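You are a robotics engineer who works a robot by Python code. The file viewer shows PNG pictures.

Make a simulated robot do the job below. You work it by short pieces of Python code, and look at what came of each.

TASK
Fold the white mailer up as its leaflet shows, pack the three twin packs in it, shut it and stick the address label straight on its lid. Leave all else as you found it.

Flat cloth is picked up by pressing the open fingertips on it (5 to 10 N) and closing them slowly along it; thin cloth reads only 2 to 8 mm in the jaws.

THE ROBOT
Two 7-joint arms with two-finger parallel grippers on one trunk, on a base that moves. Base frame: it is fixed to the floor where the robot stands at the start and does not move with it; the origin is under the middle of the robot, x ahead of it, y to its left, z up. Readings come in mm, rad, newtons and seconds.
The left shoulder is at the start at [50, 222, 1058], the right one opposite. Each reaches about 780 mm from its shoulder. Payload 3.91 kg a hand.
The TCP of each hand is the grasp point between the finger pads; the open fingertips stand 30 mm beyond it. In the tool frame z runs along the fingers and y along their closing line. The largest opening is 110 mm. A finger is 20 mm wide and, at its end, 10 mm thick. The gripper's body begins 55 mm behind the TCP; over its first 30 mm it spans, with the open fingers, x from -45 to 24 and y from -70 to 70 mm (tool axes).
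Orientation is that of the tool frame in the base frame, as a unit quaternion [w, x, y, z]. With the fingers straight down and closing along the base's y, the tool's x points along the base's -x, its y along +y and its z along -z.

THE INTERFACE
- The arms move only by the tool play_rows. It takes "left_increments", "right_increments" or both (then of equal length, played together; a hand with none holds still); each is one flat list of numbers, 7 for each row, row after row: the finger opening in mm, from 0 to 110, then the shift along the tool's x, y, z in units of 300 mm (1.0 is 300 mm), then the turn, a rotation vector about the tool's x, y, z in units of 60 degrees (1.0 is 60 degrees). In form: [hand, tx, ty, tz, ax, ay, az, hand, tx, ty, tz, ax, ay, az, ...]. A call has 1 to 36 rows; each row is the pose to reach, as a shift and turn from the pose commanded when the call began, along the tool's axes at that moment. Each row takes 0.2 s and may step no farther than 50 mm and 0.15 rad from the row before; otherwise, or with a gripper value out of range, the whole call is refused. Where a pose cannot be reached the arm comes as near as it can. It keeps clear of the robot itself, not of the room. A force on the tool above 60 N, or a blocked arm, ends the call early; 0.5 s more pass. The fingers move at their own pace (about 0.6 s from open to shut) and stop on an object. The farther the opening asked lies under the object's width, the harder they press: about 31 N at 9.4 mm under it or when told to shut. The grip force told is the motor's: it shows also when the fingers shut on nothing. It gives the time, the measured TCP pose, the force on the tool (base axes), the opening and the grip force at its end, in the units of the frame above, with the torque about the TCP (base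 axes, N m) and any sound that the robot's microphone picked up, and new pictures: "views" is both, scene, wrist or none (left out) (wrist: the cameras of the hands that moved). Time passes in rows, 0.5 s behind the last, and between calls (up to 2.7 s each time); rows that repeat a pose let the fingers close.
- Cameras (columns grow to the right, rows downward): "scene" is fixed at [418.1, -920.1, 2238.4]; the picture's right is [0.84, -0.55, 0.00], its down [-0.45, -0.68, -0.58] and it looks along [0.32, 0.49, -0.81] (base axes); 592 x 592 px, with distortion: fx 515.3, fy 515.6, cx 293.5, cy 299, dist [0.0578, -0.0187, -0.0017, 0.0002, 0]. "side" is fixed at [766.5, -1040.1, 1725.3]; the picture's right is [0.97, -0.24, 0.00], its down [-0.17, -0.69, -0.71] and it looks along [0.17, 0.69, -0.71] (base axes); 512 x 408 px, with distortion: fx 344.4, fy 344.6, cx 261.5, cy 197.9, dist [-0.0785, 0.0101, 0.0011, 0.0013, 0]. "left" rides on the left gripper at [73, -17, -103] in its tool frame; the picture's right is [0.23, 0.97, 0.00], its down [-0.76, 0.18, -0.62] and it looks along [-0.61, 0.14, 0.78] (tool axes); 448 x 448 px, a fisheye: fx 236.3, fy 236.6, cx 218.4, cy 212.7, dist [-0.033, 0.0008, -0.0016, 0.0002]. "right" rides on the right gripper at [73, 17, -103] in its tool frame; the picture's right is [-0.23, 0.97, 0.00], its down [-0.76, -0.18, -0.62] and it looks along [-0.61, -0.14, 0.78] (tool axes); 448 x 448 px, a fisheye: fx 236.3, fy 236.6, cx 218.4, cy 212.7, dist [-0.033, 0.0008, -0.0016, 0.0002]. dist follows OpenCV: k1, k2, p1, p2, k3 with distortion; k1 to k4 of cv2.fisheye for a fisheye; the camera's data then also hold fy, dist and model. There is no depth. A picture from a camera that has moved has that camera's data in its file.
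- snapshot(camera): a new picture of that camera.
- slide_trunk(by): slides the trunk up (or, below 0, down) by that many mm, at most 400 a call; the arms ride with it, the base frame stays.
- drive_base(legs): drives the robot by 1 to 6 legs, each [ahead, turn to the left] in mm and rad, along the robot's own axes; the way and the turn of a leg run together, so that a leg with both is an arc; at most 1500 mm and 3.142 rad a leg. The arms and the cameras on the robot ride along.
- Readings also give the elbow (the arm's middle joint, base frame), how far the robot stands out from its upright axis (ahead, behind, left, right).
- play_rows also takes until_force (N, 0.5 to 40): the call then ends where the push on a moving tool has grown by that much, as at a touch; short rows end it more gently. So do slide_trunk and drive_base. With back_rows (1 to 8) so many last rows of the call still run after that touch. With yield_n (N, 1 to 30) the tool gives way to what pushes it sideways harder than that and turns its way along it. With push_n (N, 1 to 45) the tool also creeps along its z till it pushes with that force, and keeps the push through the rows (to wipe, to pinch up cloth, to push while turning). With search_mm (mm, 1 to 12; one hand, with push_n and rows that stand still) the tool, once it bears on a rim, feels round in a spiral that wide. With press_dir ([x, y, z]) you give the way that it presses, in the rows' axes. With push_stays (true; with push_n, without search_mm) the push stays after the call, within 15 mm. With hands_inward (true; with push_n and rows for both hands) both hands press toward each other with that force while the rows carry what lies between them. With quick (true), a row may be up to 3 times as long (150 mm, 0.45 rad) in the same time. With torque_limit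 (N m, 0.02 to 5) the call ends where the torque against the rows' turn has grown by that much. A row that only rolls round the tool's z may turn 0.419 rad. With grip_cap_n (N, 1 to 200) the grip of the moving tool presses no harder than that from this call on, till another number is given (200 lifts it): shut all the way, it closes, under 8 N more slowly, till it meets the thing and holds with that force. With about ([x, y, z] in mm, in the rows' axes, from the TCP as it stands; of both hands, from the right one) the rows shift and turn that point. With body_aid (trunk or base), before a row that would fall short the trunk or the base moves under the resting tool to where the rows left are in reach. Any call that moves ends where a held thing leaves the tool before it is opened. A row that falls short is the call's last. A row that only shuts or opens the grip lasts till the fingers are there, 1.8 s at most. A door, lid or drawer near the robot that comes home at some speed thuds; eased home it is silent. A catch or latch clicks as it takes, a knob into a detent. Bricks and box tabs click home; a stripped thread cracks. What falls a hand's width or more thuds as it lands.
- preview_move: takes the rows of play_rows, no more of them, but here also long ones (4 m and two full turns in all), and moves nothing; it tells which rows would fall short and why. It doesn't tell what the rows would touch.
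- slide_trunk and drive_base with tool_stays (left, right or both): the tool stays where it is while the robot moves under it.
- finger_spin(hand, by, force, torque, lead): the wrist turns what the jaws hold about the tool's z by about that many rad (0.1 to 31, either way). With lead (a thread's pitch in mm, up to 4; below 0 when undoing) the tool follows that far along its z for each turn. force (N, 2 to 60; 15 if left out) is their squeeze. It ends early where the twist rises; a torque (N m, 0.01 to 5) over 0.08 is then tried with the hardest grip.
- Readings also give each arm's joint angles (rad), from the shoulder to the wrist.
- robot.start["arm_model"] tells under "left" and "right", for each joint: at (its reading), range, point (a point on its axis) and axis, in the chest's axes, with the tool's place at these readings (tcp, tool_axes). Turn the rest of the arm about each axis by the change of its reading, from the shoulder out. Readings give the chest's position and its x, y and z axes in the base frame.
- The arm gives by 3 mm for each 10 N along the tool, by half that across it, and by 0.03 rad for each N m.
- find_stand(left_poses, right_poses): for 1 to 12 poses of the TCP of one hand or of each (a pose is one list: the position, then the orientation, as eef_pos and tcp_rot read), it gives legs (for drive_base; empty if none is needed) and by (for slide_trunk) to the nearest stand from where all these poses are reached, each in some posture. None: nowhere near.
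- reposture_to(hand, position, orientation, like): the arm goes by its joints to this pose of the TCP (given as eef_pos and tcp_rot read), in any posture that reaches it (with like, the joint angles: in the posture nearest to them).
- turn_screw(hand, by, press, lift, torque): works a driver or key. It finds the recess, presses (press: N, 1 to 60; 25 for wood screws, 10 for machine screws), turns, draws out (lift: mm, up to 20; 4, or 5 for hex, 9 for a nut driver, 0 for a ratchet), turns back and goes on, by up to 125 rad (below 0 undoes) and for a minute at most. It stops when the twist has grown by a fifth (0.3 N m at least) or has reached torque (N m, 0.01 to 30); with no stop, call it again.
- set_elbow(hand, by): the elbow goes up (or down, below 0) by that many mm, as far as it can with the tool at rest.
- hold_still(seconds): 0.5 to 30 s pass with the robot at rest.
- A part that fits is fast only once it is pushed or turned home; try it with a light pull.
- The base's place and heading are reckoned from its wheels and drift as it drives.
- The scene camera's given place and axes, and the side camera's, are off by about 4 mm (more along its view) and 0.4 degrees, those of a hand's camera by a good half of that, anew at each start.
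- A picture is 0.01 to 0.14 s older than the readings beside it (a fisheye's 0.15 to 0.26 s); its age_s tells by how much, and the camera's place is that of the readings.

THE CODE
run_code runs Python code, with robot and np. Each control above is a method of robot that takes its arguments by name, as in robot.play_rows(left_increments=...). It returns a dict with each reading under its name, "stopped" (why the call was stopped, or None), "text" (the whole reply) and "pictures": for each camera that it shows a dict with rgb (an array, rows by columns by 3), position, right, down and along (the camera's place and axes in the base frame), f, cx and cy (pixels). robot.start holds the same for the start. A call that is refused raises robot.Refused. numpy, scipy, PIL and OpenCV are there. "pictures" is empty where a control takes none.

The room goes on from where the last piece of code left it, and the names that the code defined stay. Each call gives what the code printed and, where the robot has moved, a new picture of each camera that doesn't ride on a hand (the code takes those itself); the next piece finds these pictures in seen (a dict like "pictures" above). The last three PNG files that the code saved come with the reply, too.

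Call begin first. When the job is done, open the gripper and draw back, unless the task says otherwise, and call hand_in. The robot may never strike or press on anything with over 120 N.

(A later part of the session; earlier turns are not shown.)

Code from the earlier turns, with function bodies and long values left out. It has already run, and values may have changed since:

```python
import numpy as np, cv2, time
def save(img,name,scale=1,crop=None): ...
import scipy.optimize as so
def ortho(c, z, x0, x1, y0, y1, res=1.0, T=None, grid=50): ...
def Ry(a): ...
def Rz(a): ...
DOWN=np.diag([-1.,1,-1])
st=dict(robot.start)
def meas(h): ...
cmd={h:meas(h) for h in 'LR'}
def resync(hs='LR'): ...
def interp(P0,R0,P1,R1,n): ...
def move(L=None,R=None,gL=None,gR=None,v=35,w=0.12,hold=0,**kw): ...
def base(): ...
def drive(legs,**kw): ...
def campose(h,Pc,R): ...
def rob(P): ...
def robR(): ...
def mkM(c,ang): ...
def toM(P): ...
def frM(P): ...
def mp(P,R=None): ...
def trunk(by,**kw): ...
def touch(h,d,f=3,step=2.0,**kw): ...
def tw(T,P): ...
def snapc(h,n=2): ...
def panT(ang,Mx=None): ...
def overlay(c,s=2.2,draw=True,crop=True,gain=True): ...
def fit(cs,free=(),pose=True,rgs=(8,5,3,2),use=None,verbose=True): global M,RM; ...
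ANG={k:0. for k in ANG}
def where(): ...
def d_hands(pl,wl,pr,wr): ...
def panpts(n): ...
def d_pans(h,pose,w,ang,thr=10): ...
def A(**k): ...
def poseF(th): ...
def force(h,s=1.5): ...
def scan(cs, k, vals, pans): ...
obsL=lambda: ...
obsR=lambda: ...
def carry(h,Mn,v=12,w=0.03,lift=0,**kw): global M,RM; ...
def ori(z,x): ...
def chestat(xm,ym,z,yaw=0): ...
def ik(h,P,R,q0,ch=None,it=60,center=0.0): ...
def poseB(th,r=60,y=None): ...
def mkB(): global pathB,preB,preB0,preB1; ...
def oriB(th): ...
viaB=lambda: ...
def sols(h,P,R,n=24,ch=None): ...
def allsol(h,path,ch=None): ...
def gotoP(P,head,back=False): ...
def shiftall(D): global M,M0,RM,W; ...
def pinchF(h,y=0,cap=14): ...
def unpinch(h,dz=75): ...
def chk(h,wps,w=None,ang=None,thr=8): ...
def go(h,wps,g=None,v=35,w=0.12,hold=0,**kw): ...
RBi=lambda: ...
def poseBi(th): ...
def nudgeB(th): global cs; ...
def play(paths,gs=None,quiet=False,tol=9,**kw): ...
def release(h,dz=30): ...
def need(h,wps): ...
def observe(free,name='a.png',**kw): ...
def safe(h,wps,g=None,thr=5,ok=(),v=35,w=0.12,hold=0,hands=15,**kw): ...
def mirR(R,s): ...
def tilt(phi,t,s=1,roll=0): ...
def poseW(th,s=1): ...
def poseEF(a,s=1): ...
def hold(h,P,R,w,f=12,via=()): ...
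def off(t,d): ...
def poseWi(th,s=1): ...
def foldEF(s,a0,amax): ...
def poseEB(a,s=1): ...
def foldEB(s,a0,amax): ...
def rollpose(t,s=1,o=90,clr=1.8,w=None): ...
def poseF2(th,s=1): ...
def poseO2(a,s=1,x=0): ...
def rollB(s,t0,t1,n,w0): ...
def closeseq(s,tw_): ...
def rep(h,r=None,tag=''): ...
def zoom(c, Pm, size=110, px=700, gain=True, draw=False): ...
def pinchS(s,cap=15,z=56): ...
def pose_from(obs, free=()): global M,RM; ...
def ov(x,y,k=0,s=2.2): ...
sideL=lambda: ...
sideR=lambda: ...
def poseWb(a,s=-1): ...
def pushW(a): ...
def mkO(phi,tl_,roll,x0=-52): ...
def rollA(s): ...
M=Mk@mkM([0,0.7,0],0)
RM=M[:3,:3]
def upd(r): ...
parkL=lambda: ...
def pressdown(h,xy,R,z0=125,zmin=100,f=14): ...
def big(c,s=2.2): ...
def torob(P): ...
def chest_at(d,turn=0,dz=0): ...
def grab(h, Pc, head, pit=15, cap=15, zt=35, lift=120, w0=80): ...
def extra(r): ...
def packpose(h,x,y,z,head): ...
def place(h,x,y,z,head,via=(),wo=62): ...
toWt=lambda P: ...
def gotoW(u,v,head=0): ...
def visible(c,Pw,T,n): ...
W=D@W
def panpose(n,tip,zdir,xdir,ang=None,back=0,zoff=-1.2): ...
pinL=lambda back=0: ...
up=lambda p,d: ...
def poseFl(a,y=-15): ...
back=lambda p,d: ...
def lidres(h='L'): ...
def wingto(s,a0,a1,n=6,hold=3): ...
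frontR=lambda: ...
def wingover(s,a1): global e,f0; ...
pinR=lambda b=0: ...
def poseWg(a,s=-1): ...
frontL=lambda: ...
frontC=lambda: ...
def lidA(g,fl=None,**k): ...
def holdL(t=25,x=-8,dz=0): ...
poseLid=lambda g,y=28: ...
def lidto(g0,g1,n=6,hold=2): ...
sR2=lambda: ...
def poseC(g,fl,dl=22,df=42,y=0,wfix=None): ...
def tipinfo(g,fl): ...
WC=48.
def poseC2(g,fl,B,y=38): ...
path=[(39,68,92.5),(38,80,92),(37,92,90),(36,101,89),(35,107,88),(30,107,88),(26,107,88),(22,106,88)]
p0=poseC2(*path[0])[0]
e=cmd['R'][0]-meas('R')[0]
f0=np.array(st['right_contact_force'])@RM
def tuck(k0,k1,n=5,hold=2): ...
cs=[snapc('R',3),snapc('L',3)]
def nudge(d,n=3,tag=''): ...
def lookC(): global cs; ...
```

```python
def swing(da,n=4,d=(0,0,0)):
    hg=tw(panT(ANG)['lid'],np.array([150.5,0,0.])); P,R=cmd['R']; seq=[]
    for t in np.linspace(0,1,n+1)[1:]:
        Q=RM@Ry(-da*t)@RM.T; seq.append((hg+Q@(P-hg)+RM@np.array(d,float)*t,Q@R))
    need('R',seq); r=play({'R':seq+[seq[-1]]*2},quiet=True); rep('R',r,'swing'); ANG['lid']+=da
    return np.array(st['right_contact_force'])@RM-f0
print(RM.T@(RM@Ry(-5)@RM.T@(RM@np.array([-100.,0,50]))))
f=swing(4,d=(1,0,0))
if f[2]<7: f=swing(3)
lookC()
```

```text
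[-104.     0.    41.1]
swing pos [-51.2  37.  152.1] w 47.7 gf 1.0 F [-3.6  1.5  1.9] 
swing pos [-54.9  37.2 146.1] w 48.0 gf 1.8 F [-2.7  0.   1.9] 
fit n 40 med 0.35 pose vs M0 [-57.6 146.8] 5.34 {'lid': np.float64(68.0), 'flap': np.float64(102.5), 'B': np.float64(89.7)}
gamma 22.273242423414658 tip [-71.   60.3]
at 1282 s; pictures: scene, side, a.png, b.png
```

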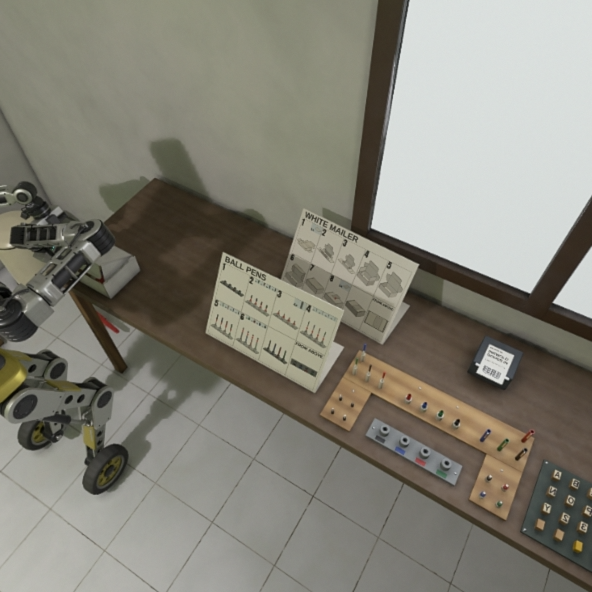

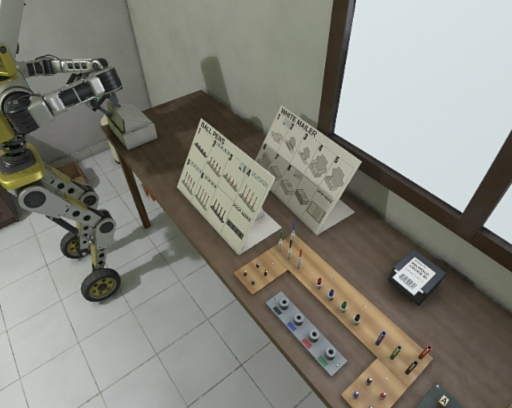

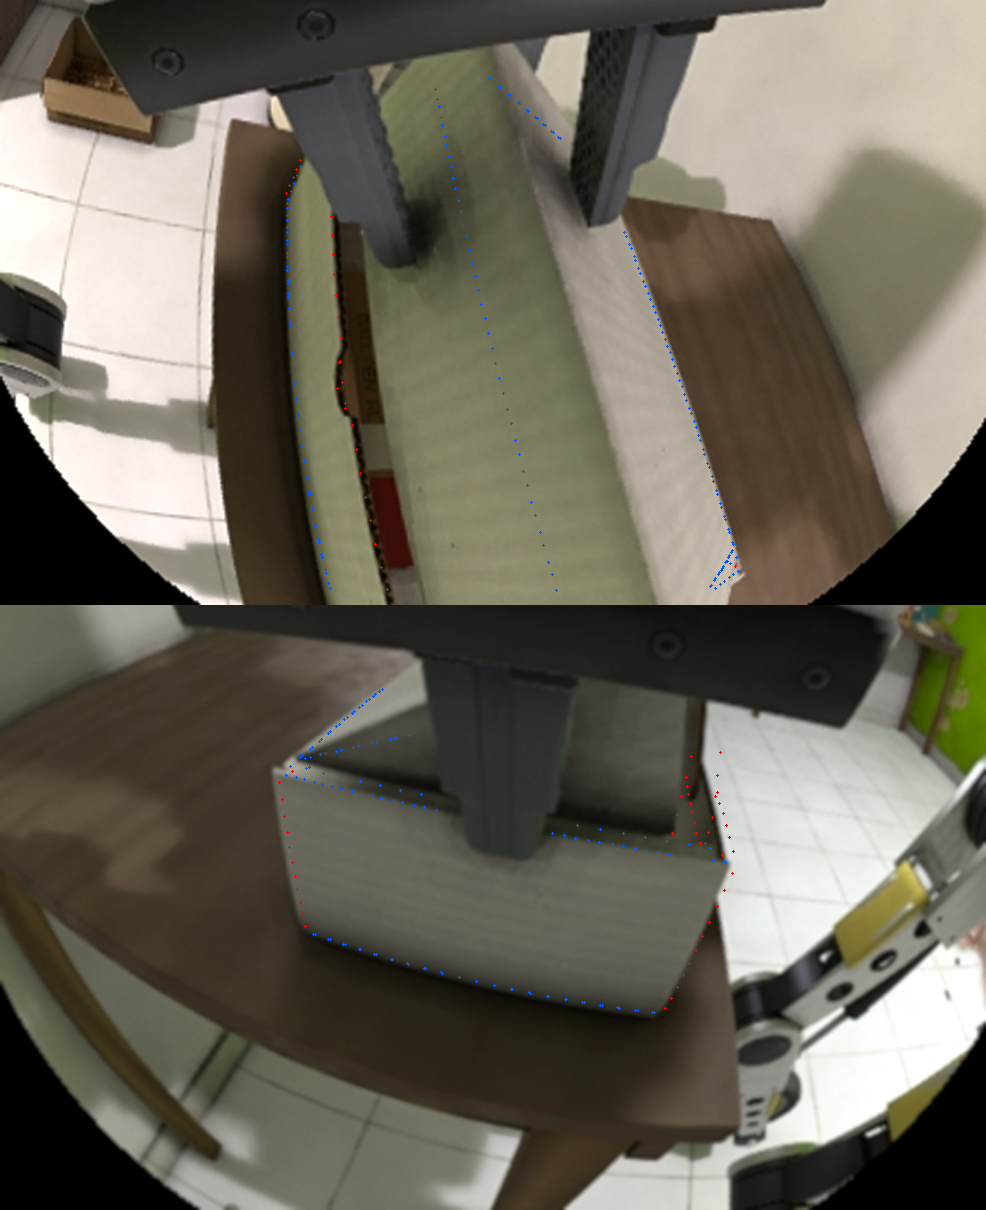

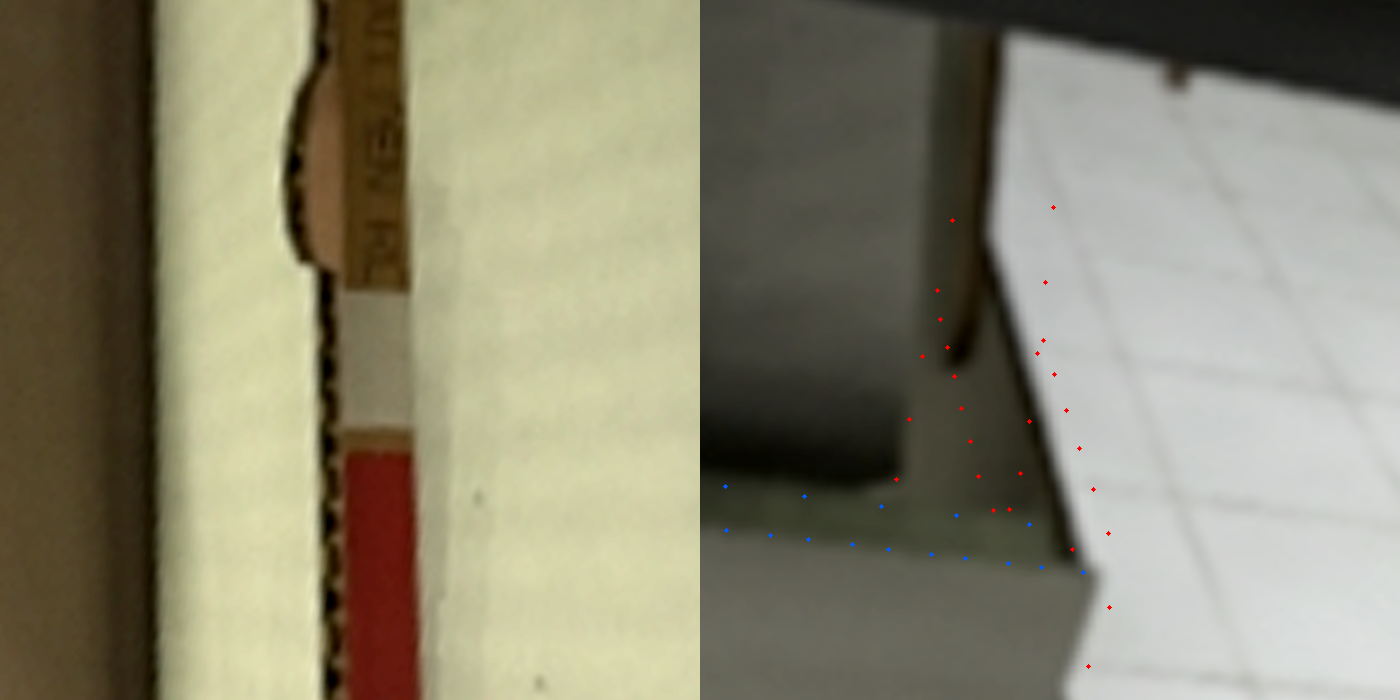

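```python
ANG['B']=88.5; ANG.update(lidA(29.5,107))
fit(cs,['lid','flap'],rgs=(5,3,2),pose=False); print('gamma',180-ANG['B']-ANG['lid'],'tip',tipinfo(180-ANG['B']-ANG['lid'],ANG['flap']))
f=swing(4,d=(-1,0,0)); print(d_pans('R',meas('R'),WC,ANG,20))
if f[2]<7: f=swing(3.5,d=(-1,0,0)); print(d_pans('R',meas('R'),WC,ANG,20))
lookC()
```

```text
fit n 57 med 0.52 pose vs M0 [-57.6 146.8] 5.34 {'lid': np.float64(62.2), 'flap': np.float64(107.1)}
gamma 29.296640615294578 tip [-64.7  76.7]
swing pos [-61.   37.1 135.7] w 47.9 gf 1.1 F [-2.   0.8  1.6] 
{'F': 14.5, 'lid': 2.4, 'flap': 0.8}
swing pos [-64.7  37.9 126.8] w 48.2 gf 1.1 F [-1.   0.1  2.7] 
{'F': 5.6, 'lid': 1.8, 'flap': 1.4}
fit n 57 med 0.5 pose vs M0 [-57.6 146.8] 5.34 {'lid': np.float64(68.5), 'flap': np.float64(106.1), 'B': np.float64(89.0)}
gamma 22.496183398912706 tip [-65.7  60.2]
at 1285 s; pictures: scene, side, a.png, b.png
```

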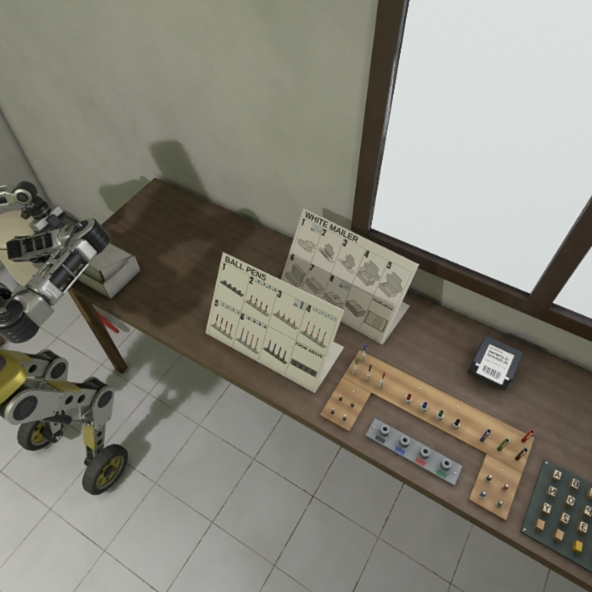

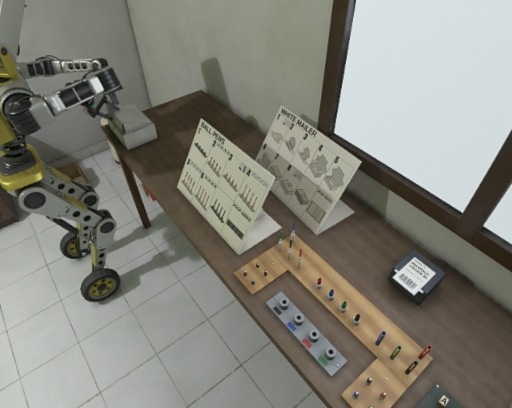

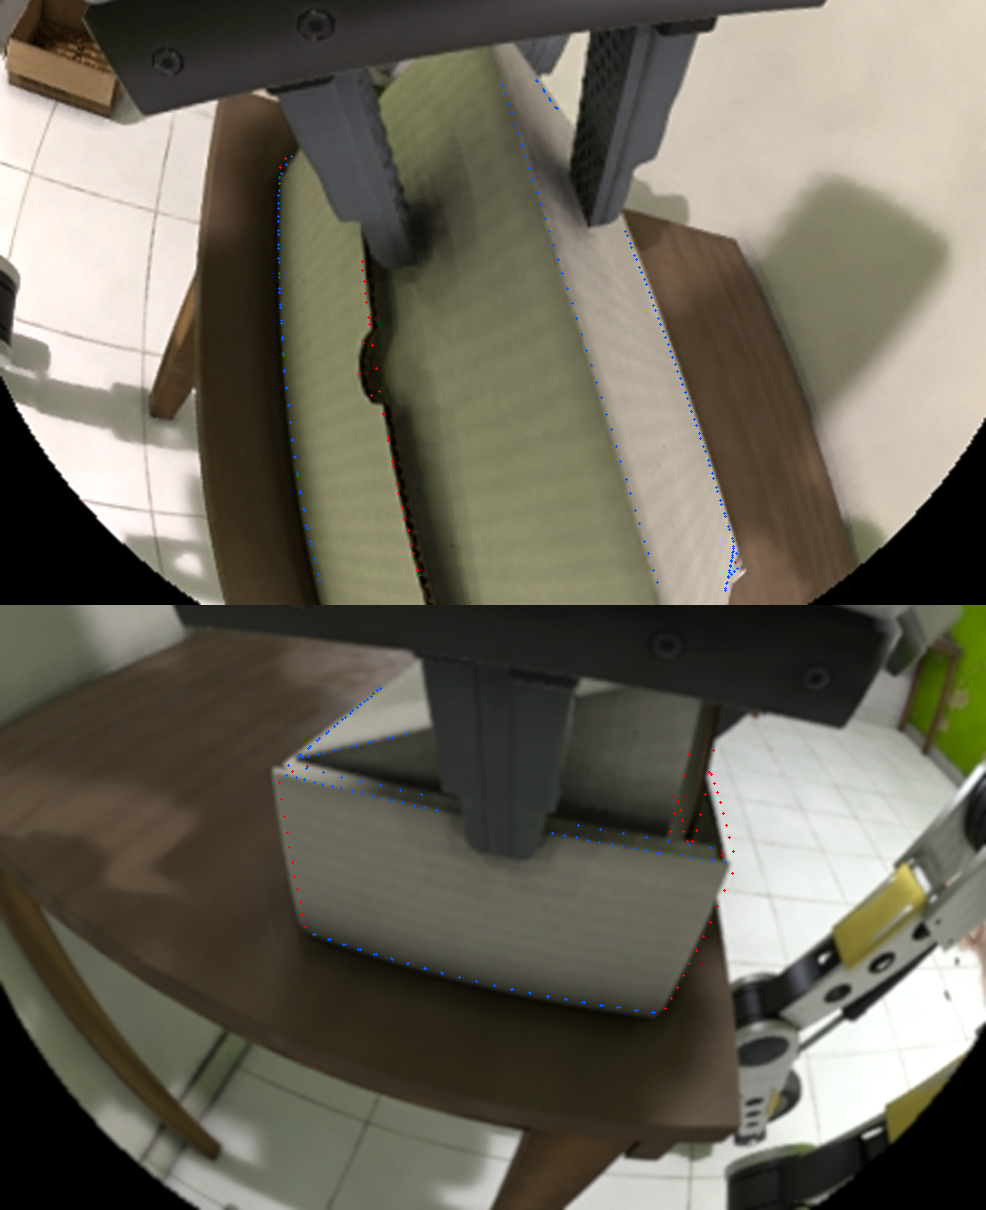

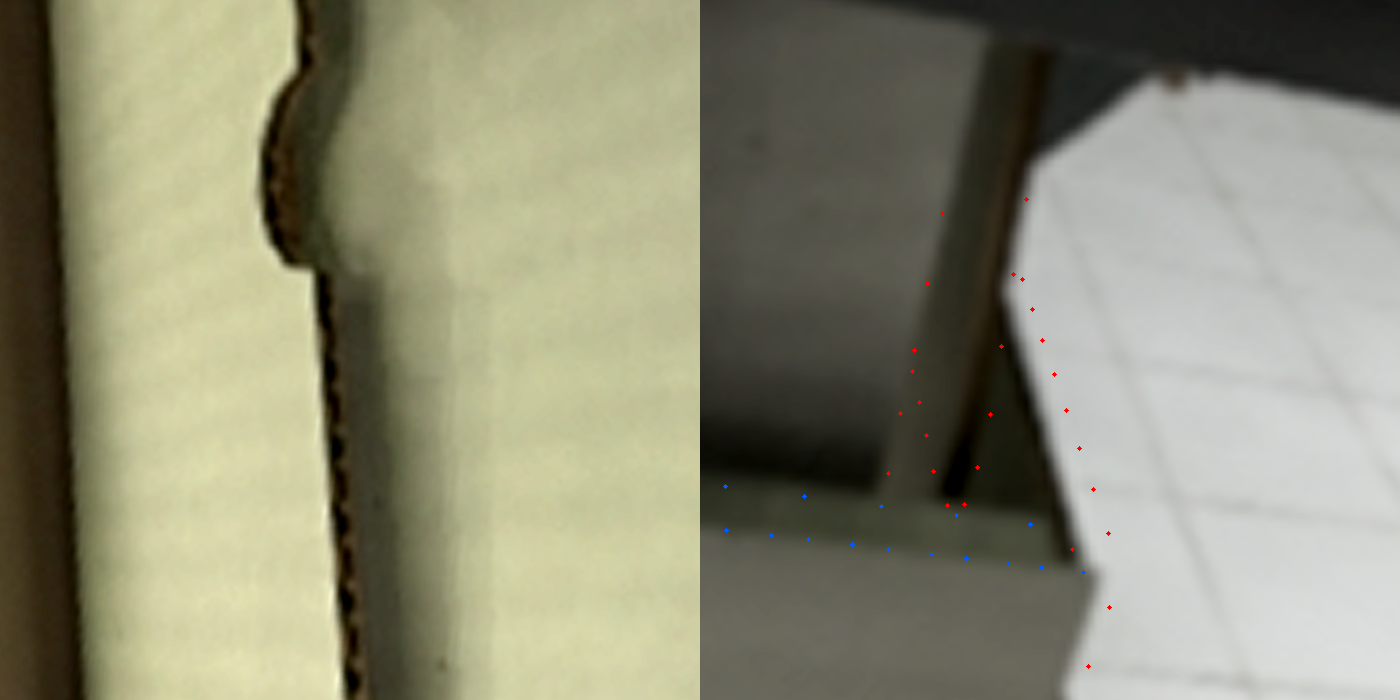

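```python
P,R=cmd['R']; sg=np.sign((RM.T@R[:,1])[0]); Ut=np.array([0,sg*WC/2,30.]); U=P+R@Ut
psi=np.degrees(np.arcsin(-R[2,2])); print('U',toM(U),'psi',psi, 'lid frame',tw(np.linalg.inv(panT(ANG)['lid']),U))
seq=[]
for t in np.linspace(0,1,11)[1:]:
    Q=RM@Ry((80-psi)*t)@RM.T; Rn=Q@R; seq.append((U-Rn@Ut,Rn))
print(np.degrees(np.arcsin(-seq[-1][1][2,2])),[d_pans('R',p_,WC,A(flap=102),6) for p_ in seq[::3]],d_hands(cmd['L'],0,seq[-1],WC))
need('R',seq); r=play({'R':seq+[seq[-1]]*2},quiet=True); rep('R',r,'rolled')
Ul=tw(np.linalg.inv(panT(ANG)['lid']),U); Rn=seq[-1][1]
def lidU(g0,g1,n=5):
    seq=[(tw(panT(lidA(g))['lid'],Ul)-Rn@Ut,Rn) for g in np.linspace(g0,g1,n+1)[1:]]; need('R',seq)
    r=play({'R':seq+[seq[-1]]*2},quiet=True); rep('R',r,str(g1)); ANG.update(lidA(g1,min(102,90+g1*0.6))); return np.array(st['right_contact_force'])@RM-f0
g_=180-ANG['B']-ANG['lid']
for g1 in (16,11,7):
    f=lidU(g_,g1,4); g_=g1
    if f[2]>9: break
cs=[snapc('R',3),snapc('L',3)]; save(np.vstack([overlay(c) for c in cs]),'a.png')
```

```text
U [-28.2  37.1 120.6] psi 49.31602115377741 lid frame [262.9  37.1  -3. ]
79.99999999999676 [{'lid': 1.8, 'flap': 0.2}, {'lid': 1.9, 'flap': 5.4}, {'lid': 1.9}, {'lid': 1.7}] 50.353671929170865
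rolled pos [-55.4  38.7 145.6] w 47.5 gf 0.1 F [0.  0.3 1.3] 
16 pos [-60.3  38.4 134.3] w 47.8 gf 0.9 F [1.6 1.2 2.1] 
11 pos [-61.4  38.3 123.8] w 47.5 gf 0.2 F [-0.6 -0.1  1.8] 
7 pos [-63.4  38.3 117.4] w 47.5 gf 0.2 F [0.3 0.9 2.2]
at 1291 s; pictures: scene, side, a.png
```

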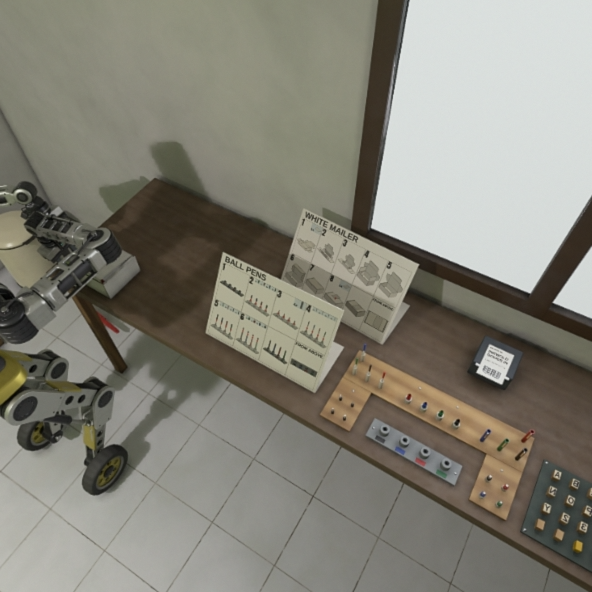

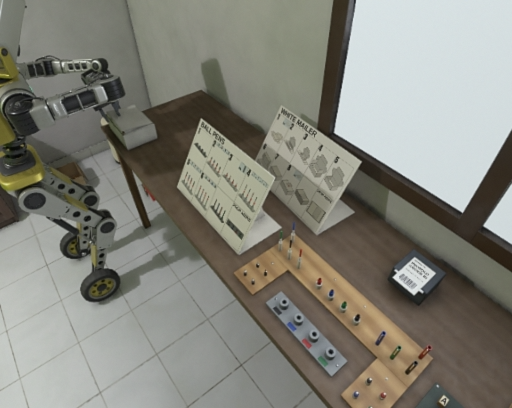

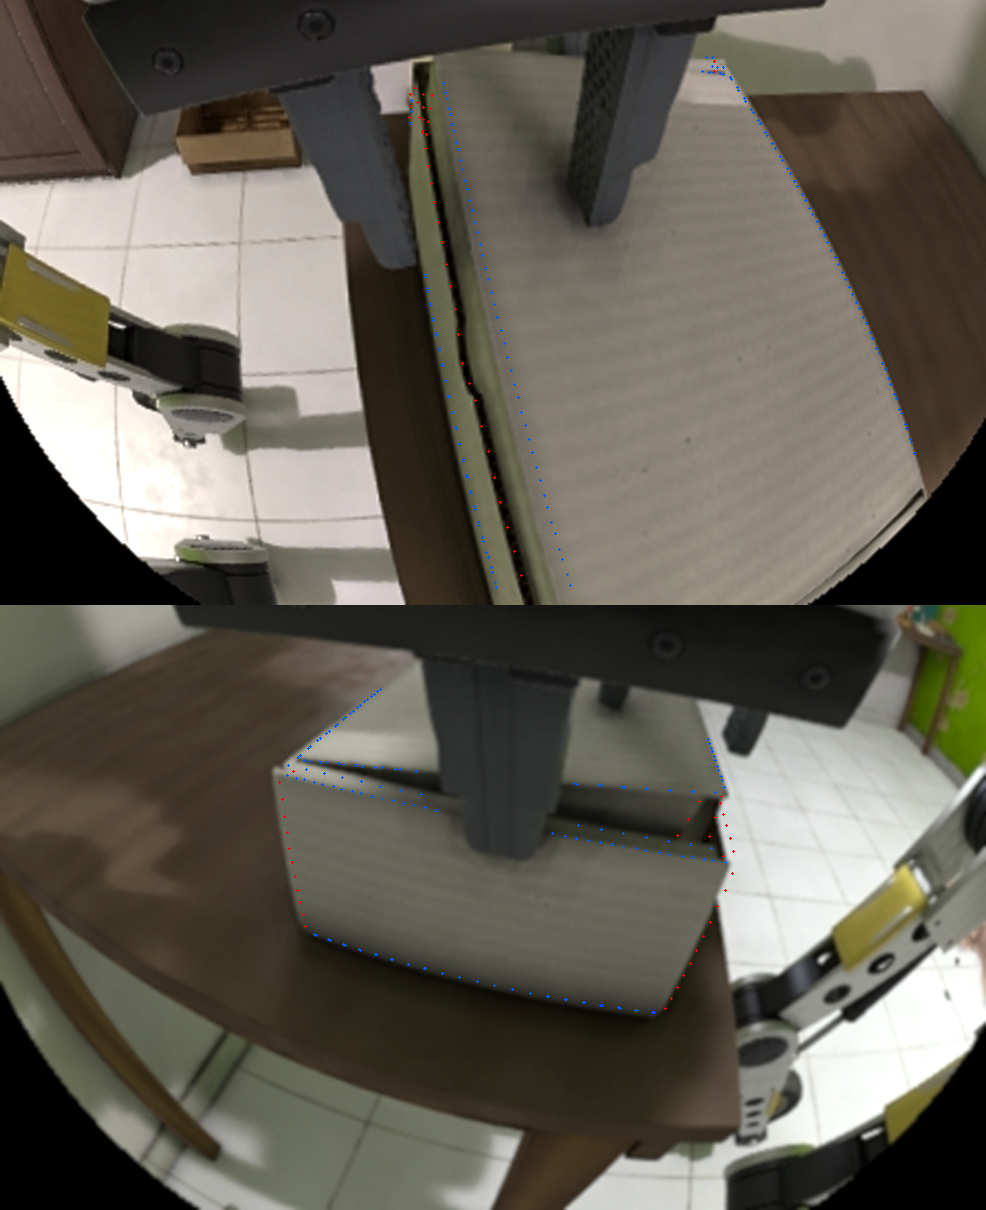

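```python
move(L=(cmd['L'][0]+[0,0,10],None),v=5,quiet=True,hold=1,tol=16); resync('L')
move(L=(cmd['L'][0]+RM@np.array([0,25,25.]),None),v=10,quiet=True,hold=1); resync('L')
sL2=lambda: campose('L',frM([-40,310,150]),RM@Rz(-80)@Ry(-42)@DOWN)
safe('L',[sL2()],thr=10,hold=1); safe('L',[cmd['L']],g=110,thr=8,hold=3)
for g1 in (4,2,0.5,-0.5,-1.5):
    f=lidU(g_,g1,2); g_=g1
    if f[2]>6: break
cs=[snapc('R',3),snapc('L',3)]; save(np.vstack([overlay(c) for c in cs]),'a.png')
```

```text
4 pos [-64.2  35.2 110.9] w 47.7 gf 0.0 F [-0.2  0.7  1.5] 
2 pos [-64.5  37.2 107.2] w 47.2 gf 0.1 F [-0.4  0.7  1.9] 
0.5 pos [-65.1  36.7 104.1] w 47.2 gf 0.1 F [0.4 0.6 2.3] 
-0.5 pos [-65.2  36.8 102.5] w 47.2 gf 0.4 F [-0.7  0.7  1.4] 
-1.5 pos [-64.8  35.7 100.6] w 47.2 gf 0.1 F [0.1 0.7 2.3]
at 1301 s; pictures: scene, side, a.png
```

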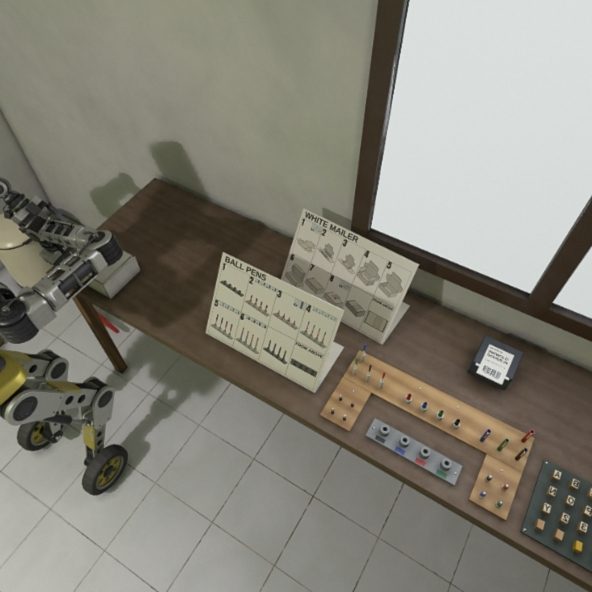

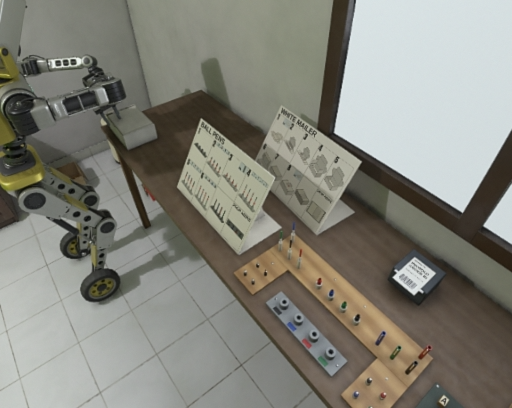

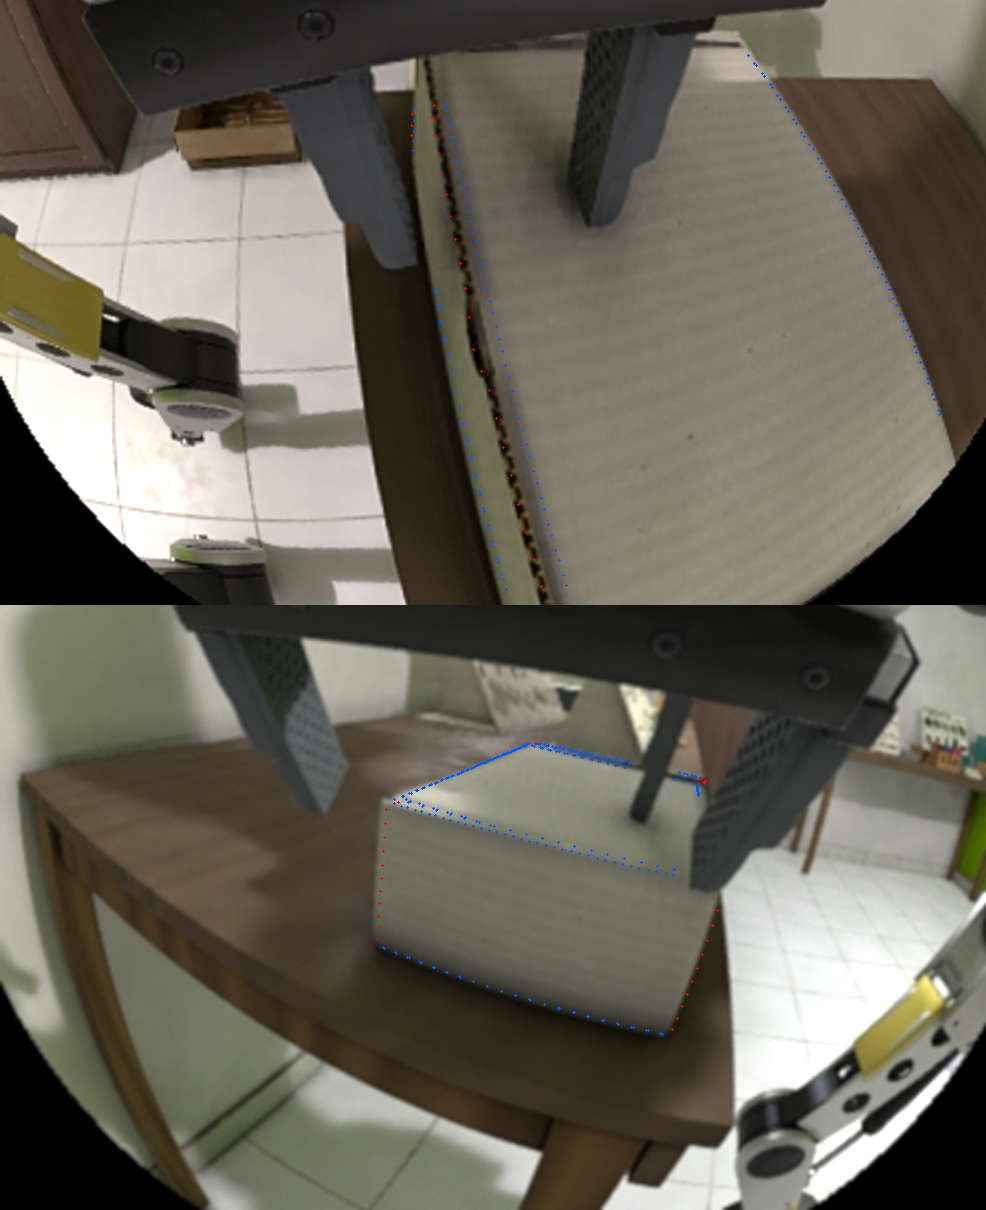

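```python
r=touch('R',[0,0,-7],f=4,step=0.7,quiet=True); rep('R',r,'stop'); print('tip',toM(meas('R')[0]+meas('R')[1]@Ut),bool(r['stopped']))
cA=snapc('L',3)
resync('R'); move(R=(cmd['R'][0]+[0,0,14],None),v=3,quiet=True,hold=2); rep('R'); move(R=(cmd['R'][0]+[0,0,50],None),v=15,quiet=True,hold=2); resync('R')
cB=snapc('L',3); upd(robot.hold_still(seconds=10)); cC=snapc('L',3)
save(np.hstack([zoom(c,[-30,100,78],110,600) for c in (cA,cB,cC)]),'a.png')
cs=[snapc('R',3),cC]; ANG.update(lidA(0,90)); save(np.vstack([overlay(c) for c in cs]),'b.png')
```

```text
stop pos [-65.1  35.6 100.5] w 47.2 gf 0.2 F [ 0.8 -0.8  2. ] 
tip [-36.1  35.5  75.2] True
 pos [-65.7  36.  114.7] w 47.2 gf 0.1 F [0.2 0.  0.7]
at 1315 s; pictures: scene, side, a.png, b.png
```

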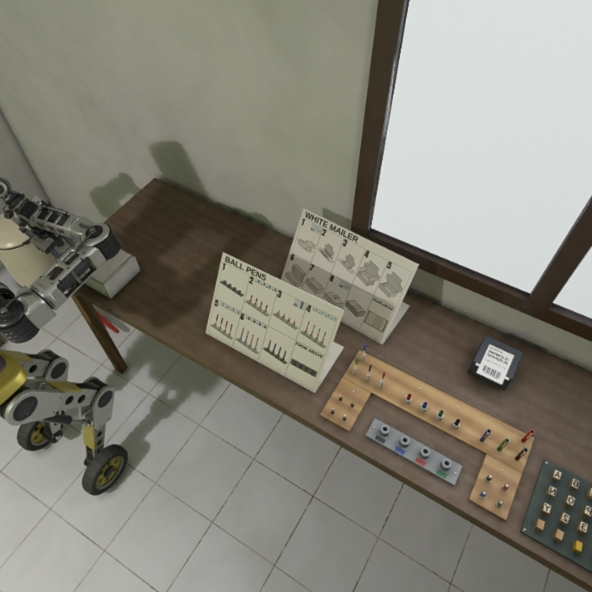

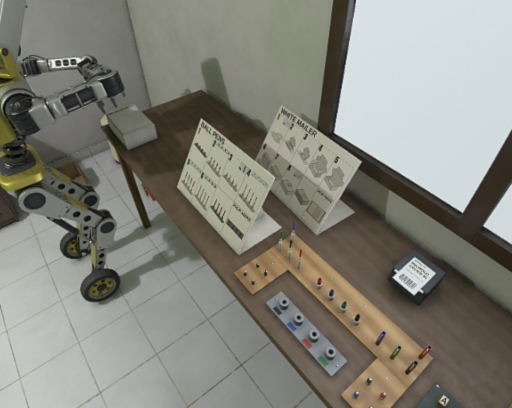

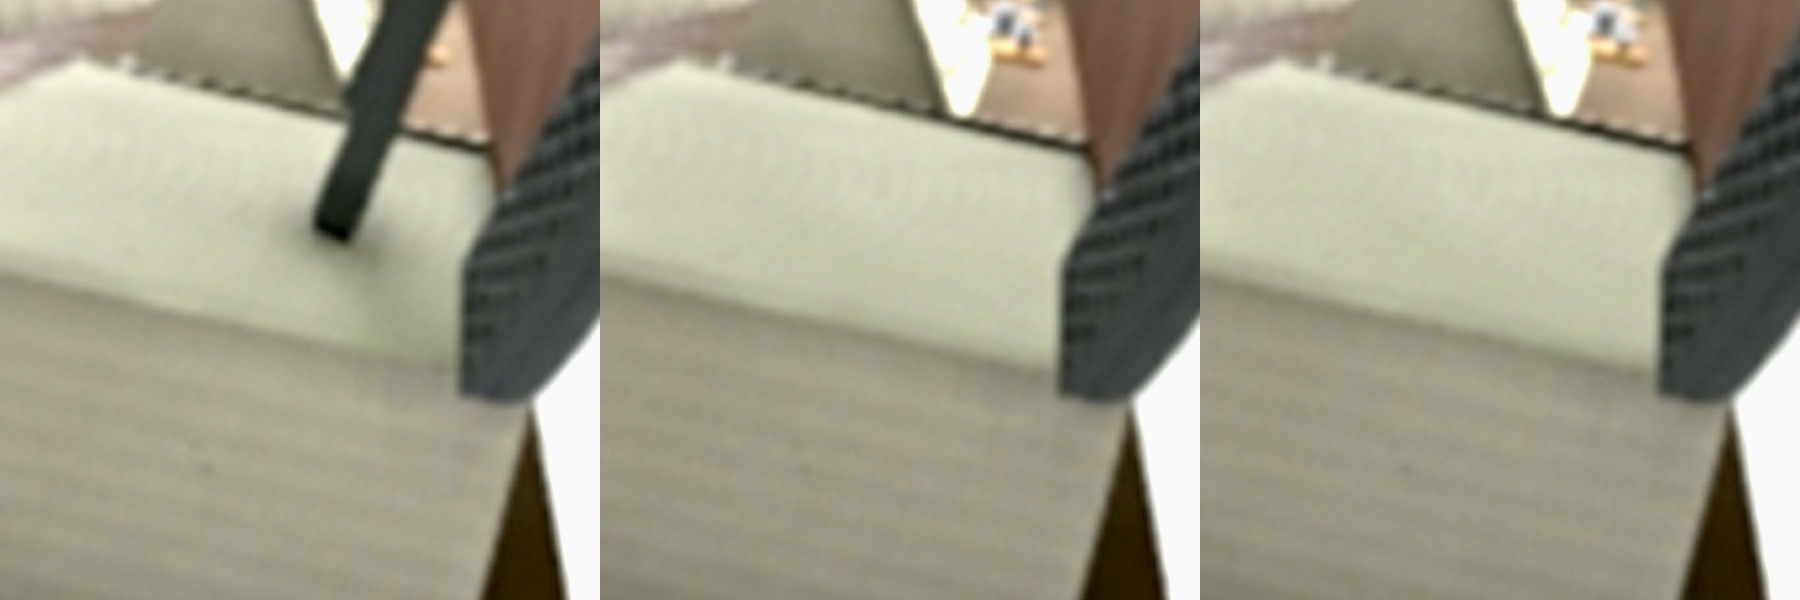

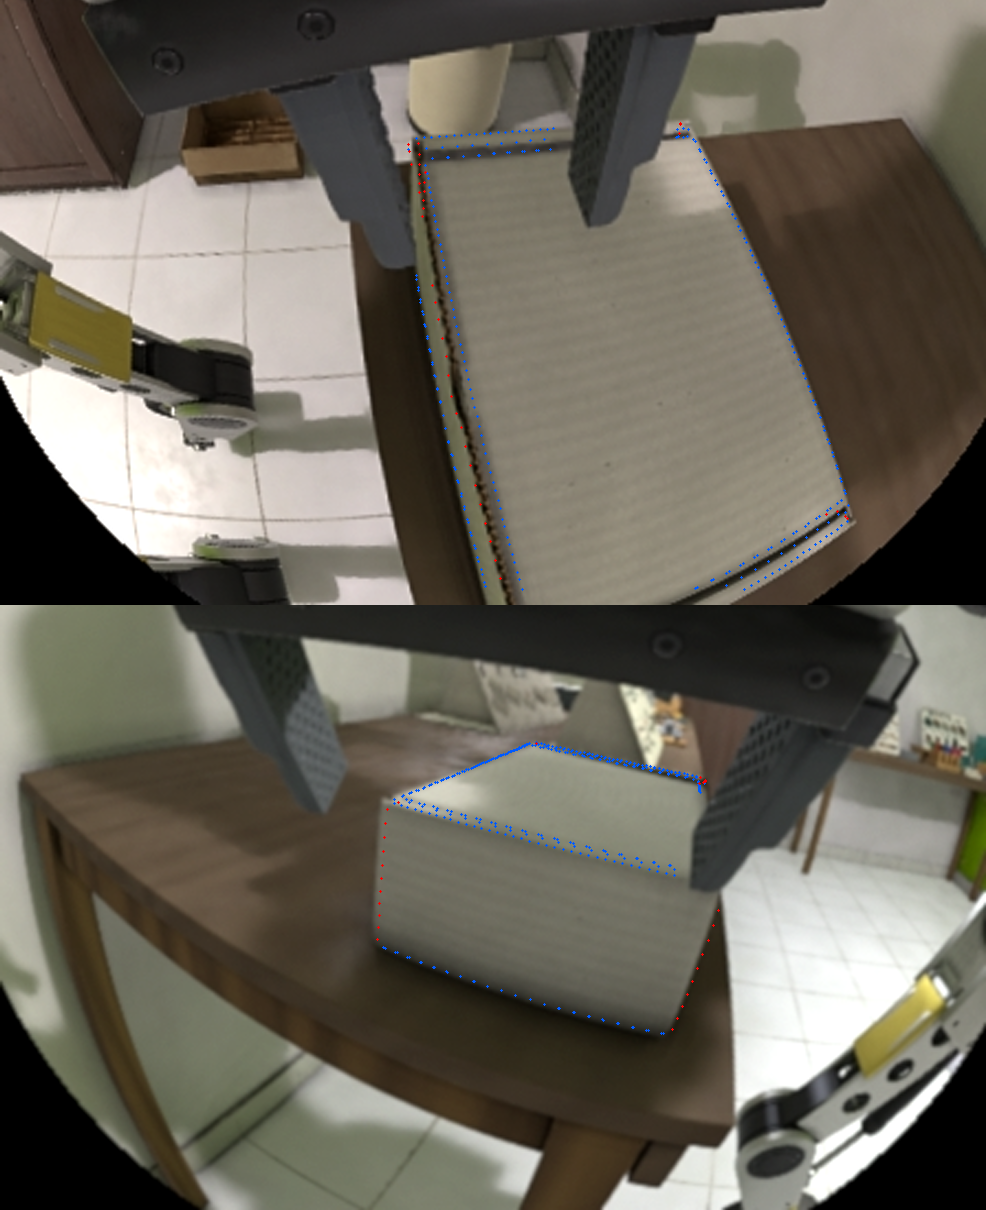

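```python
ANG.update(lidA(-1.3,90),wL=92,wR=90)
safe('R',[mp([-70,-30,220],Rz(60)@DOWN),(rob([330,-240,1050]),robR()@DOWN)],g=80,thr=8)
safe('L',[(frM([-80,240,200]),cmd['L'][1]),(rob([330,250,1050]),robR()@DOWN)],g=80,thr=8)
trunk(95); drive([[-150,0]]); where(); print(st['left_elbow'],st['right_elbow'])
assert st['left_elbow'][2]>1190 and st['right_elbow'][2]>1190
Wbox=W.copy(); Mbox=M.copy()
gotoW(-470,-1560,0); where()
tL=(rob([430,170,1120]),robR()@Ry(-25)@DOWN); tR=(rob([430,-170,1120]),robR()@Ry(-25)@DOWN)
need('L',[tL]);need('R',[tR]); move(L=tL,R=tR,gL=110,gR=110,hold=3,quiet=True); resync()
cL,cR=snapc('L'),snapc('R')
save(np.hstack([ortho(c,0,-100,650,-1950,-1050,1.0,W,100) for c in(cL,cR)]),'b.png')
```

```text
chest [295.6, 369.4, 1233.8] None
base [156.8 312.4] 22.63183290766752 T [-225.1 -100.3] stands [377.0, 293.0, 548.0, 545.0] None 
box in W [ 106.4 -163.1] 1.29 robot in W [-483.9 -184.6] 1.5 robot in M [-590.6   -8.3]
[153.2, 829.8, 1226.4] [510.4, -68.0, 1283.5]
base [ 456.7 -386.6] -66.06203377858392 T [-242.  -860.7] stands [378.0, 293.0, 548.0, 545.0] None 
base [ 663.3 -953.1] -70.53110458060435 T [ -289.  -1461.9] stands [377.0, 293.0, 548.0, 545.0] None 
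base [ 663.5 -951.2] 18.105466326134014 T [ -288.  -1460.3] stands [378.0, 293.0, 548.0, 545.0] None 
box in W [ 106.4 -163.1] 1.29 robot in W [ -466.2 -1545.9] -3.0 robot in M [ -603.5 -1369.6]
at 1344 s; pictures: scene, side, b.png
```

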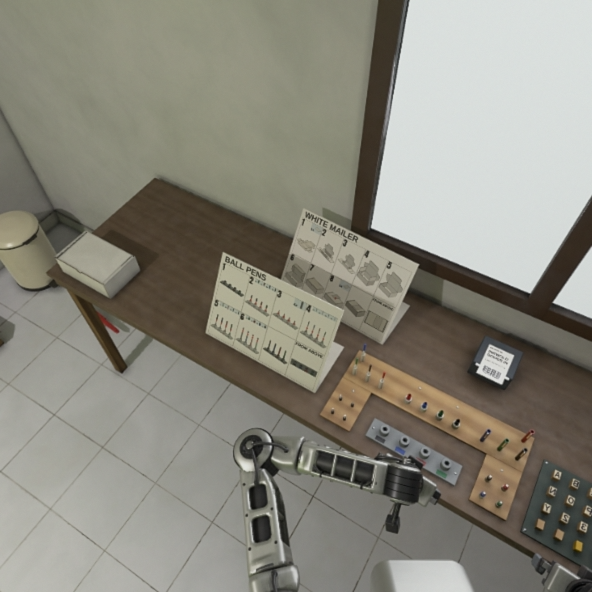

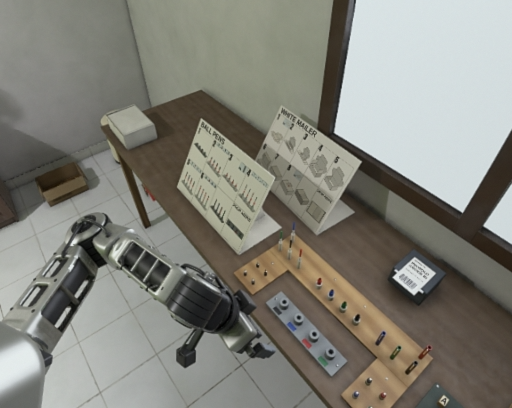

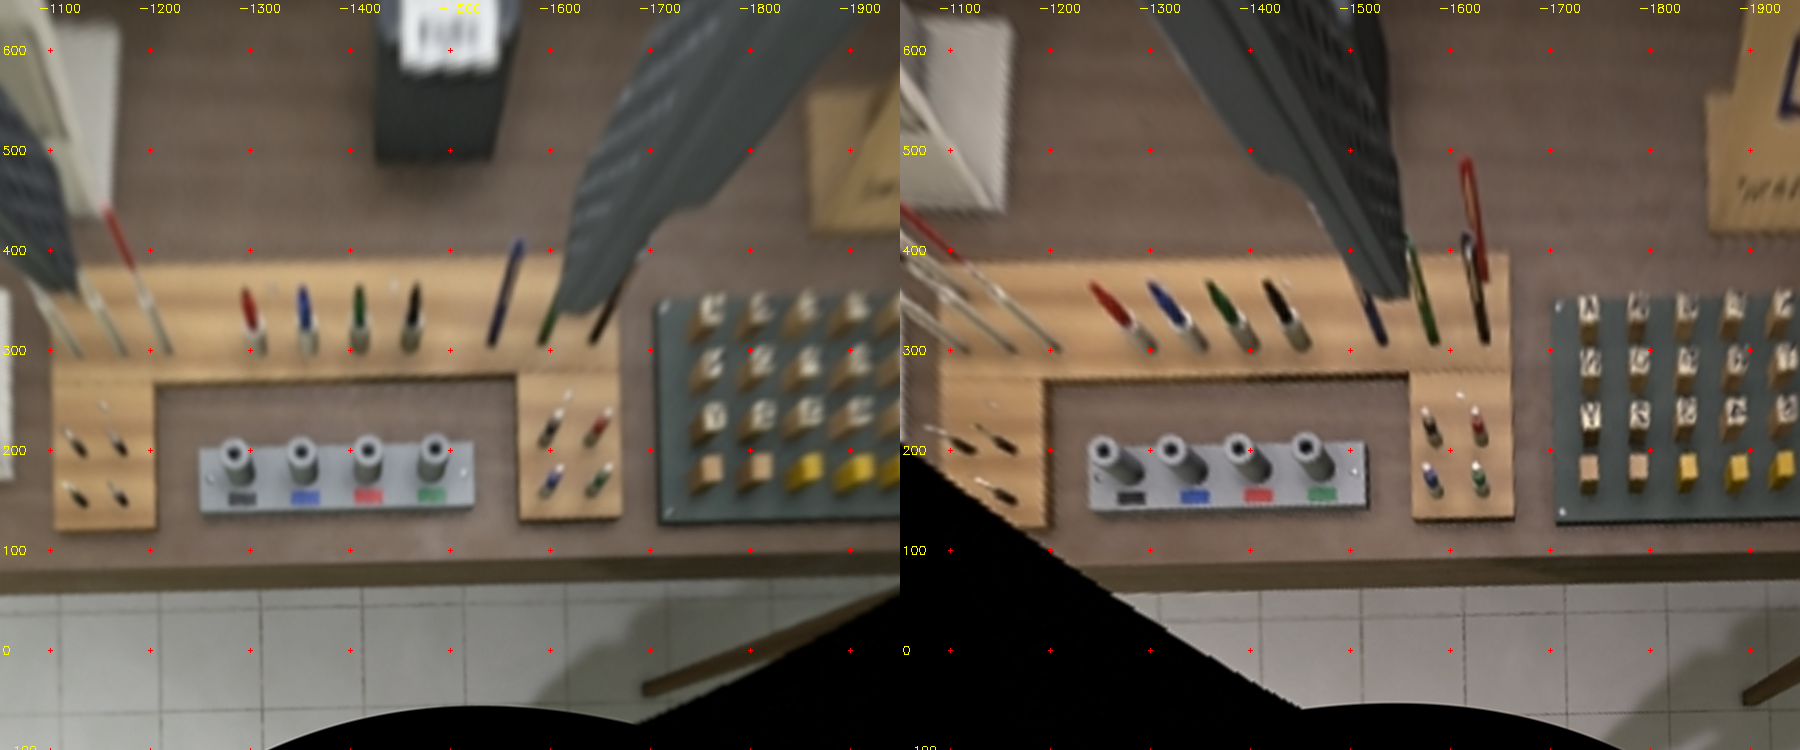

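```python
V=W@mkM([89,-1500,0],1.2)@mkM([0,1500,0],0)
toV=lambda P: tw(np.linalg.inv(V),np.array(P,float)); frV=lambda P: tw(V,np.array(P,float)); RV=V[:3,:3]
def whereV():
    b=base(); print('robot in V',toV([b[0],b[1],0])[:2],round(np.degrees(b[2]-np.arctan2(V[1,0],V[0,0])),1))
whereV()
tL=(rob([330,260,1120]),robR()@DOWN); tR=(rob([380,-150,1100]),robR()@Ry(-15)@DOWN)
need('L',[tL]);need('R',[tR]); move(L=tL,R=tR,hold=1,quiet=True); resync()
drive([[318,0]]); drive([[0,np.radians(17)]]); whereV(); trunk(-50)
v1=(frV([300,-1500,200]),RV@Ry(-20)@DOWN); need('R',[v1]); go('R',[v1],v=25,hold=3,quiet=True); c1=snapc('R',4)
v2=(frV([400,-1590,190]),RV@Rz(80)@Ry(-25)@DOWN); need('R',[v2]); go('R',[v2],v=25,hold=3,quiet=True); c2=snapc('R',4)
print(toV(st['right_elbow']),toV(st['left_elbow']),toV(cmd['L'][0]))
save(np.hstack([big(c1,2),big(c2,2)]),'a.png')
```

```text
robot in V [ -556.  -1534.3] -4.2
base [ 968.3 -850.4] 18.105466326134014 T [   31.2 -1494.9] stands [406.0, 293.0, 559.0, 488.0] None 
base [ 966.  -848.1] 34.434763487362474 T [   30.  -1491.9] stands [406.0, 293.0, 559.0, 488.0] None 
robot in V [ -237.  -1553.7] 12.1
chest [966.5, -851.5, 1191.0] None
[  146.6 -1830.9   377.4] [ -170.7 -1036.2   399.9] [   26.5 -1233.2   291.8]
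at 1355 s; pictures: scene, side, a.png
```

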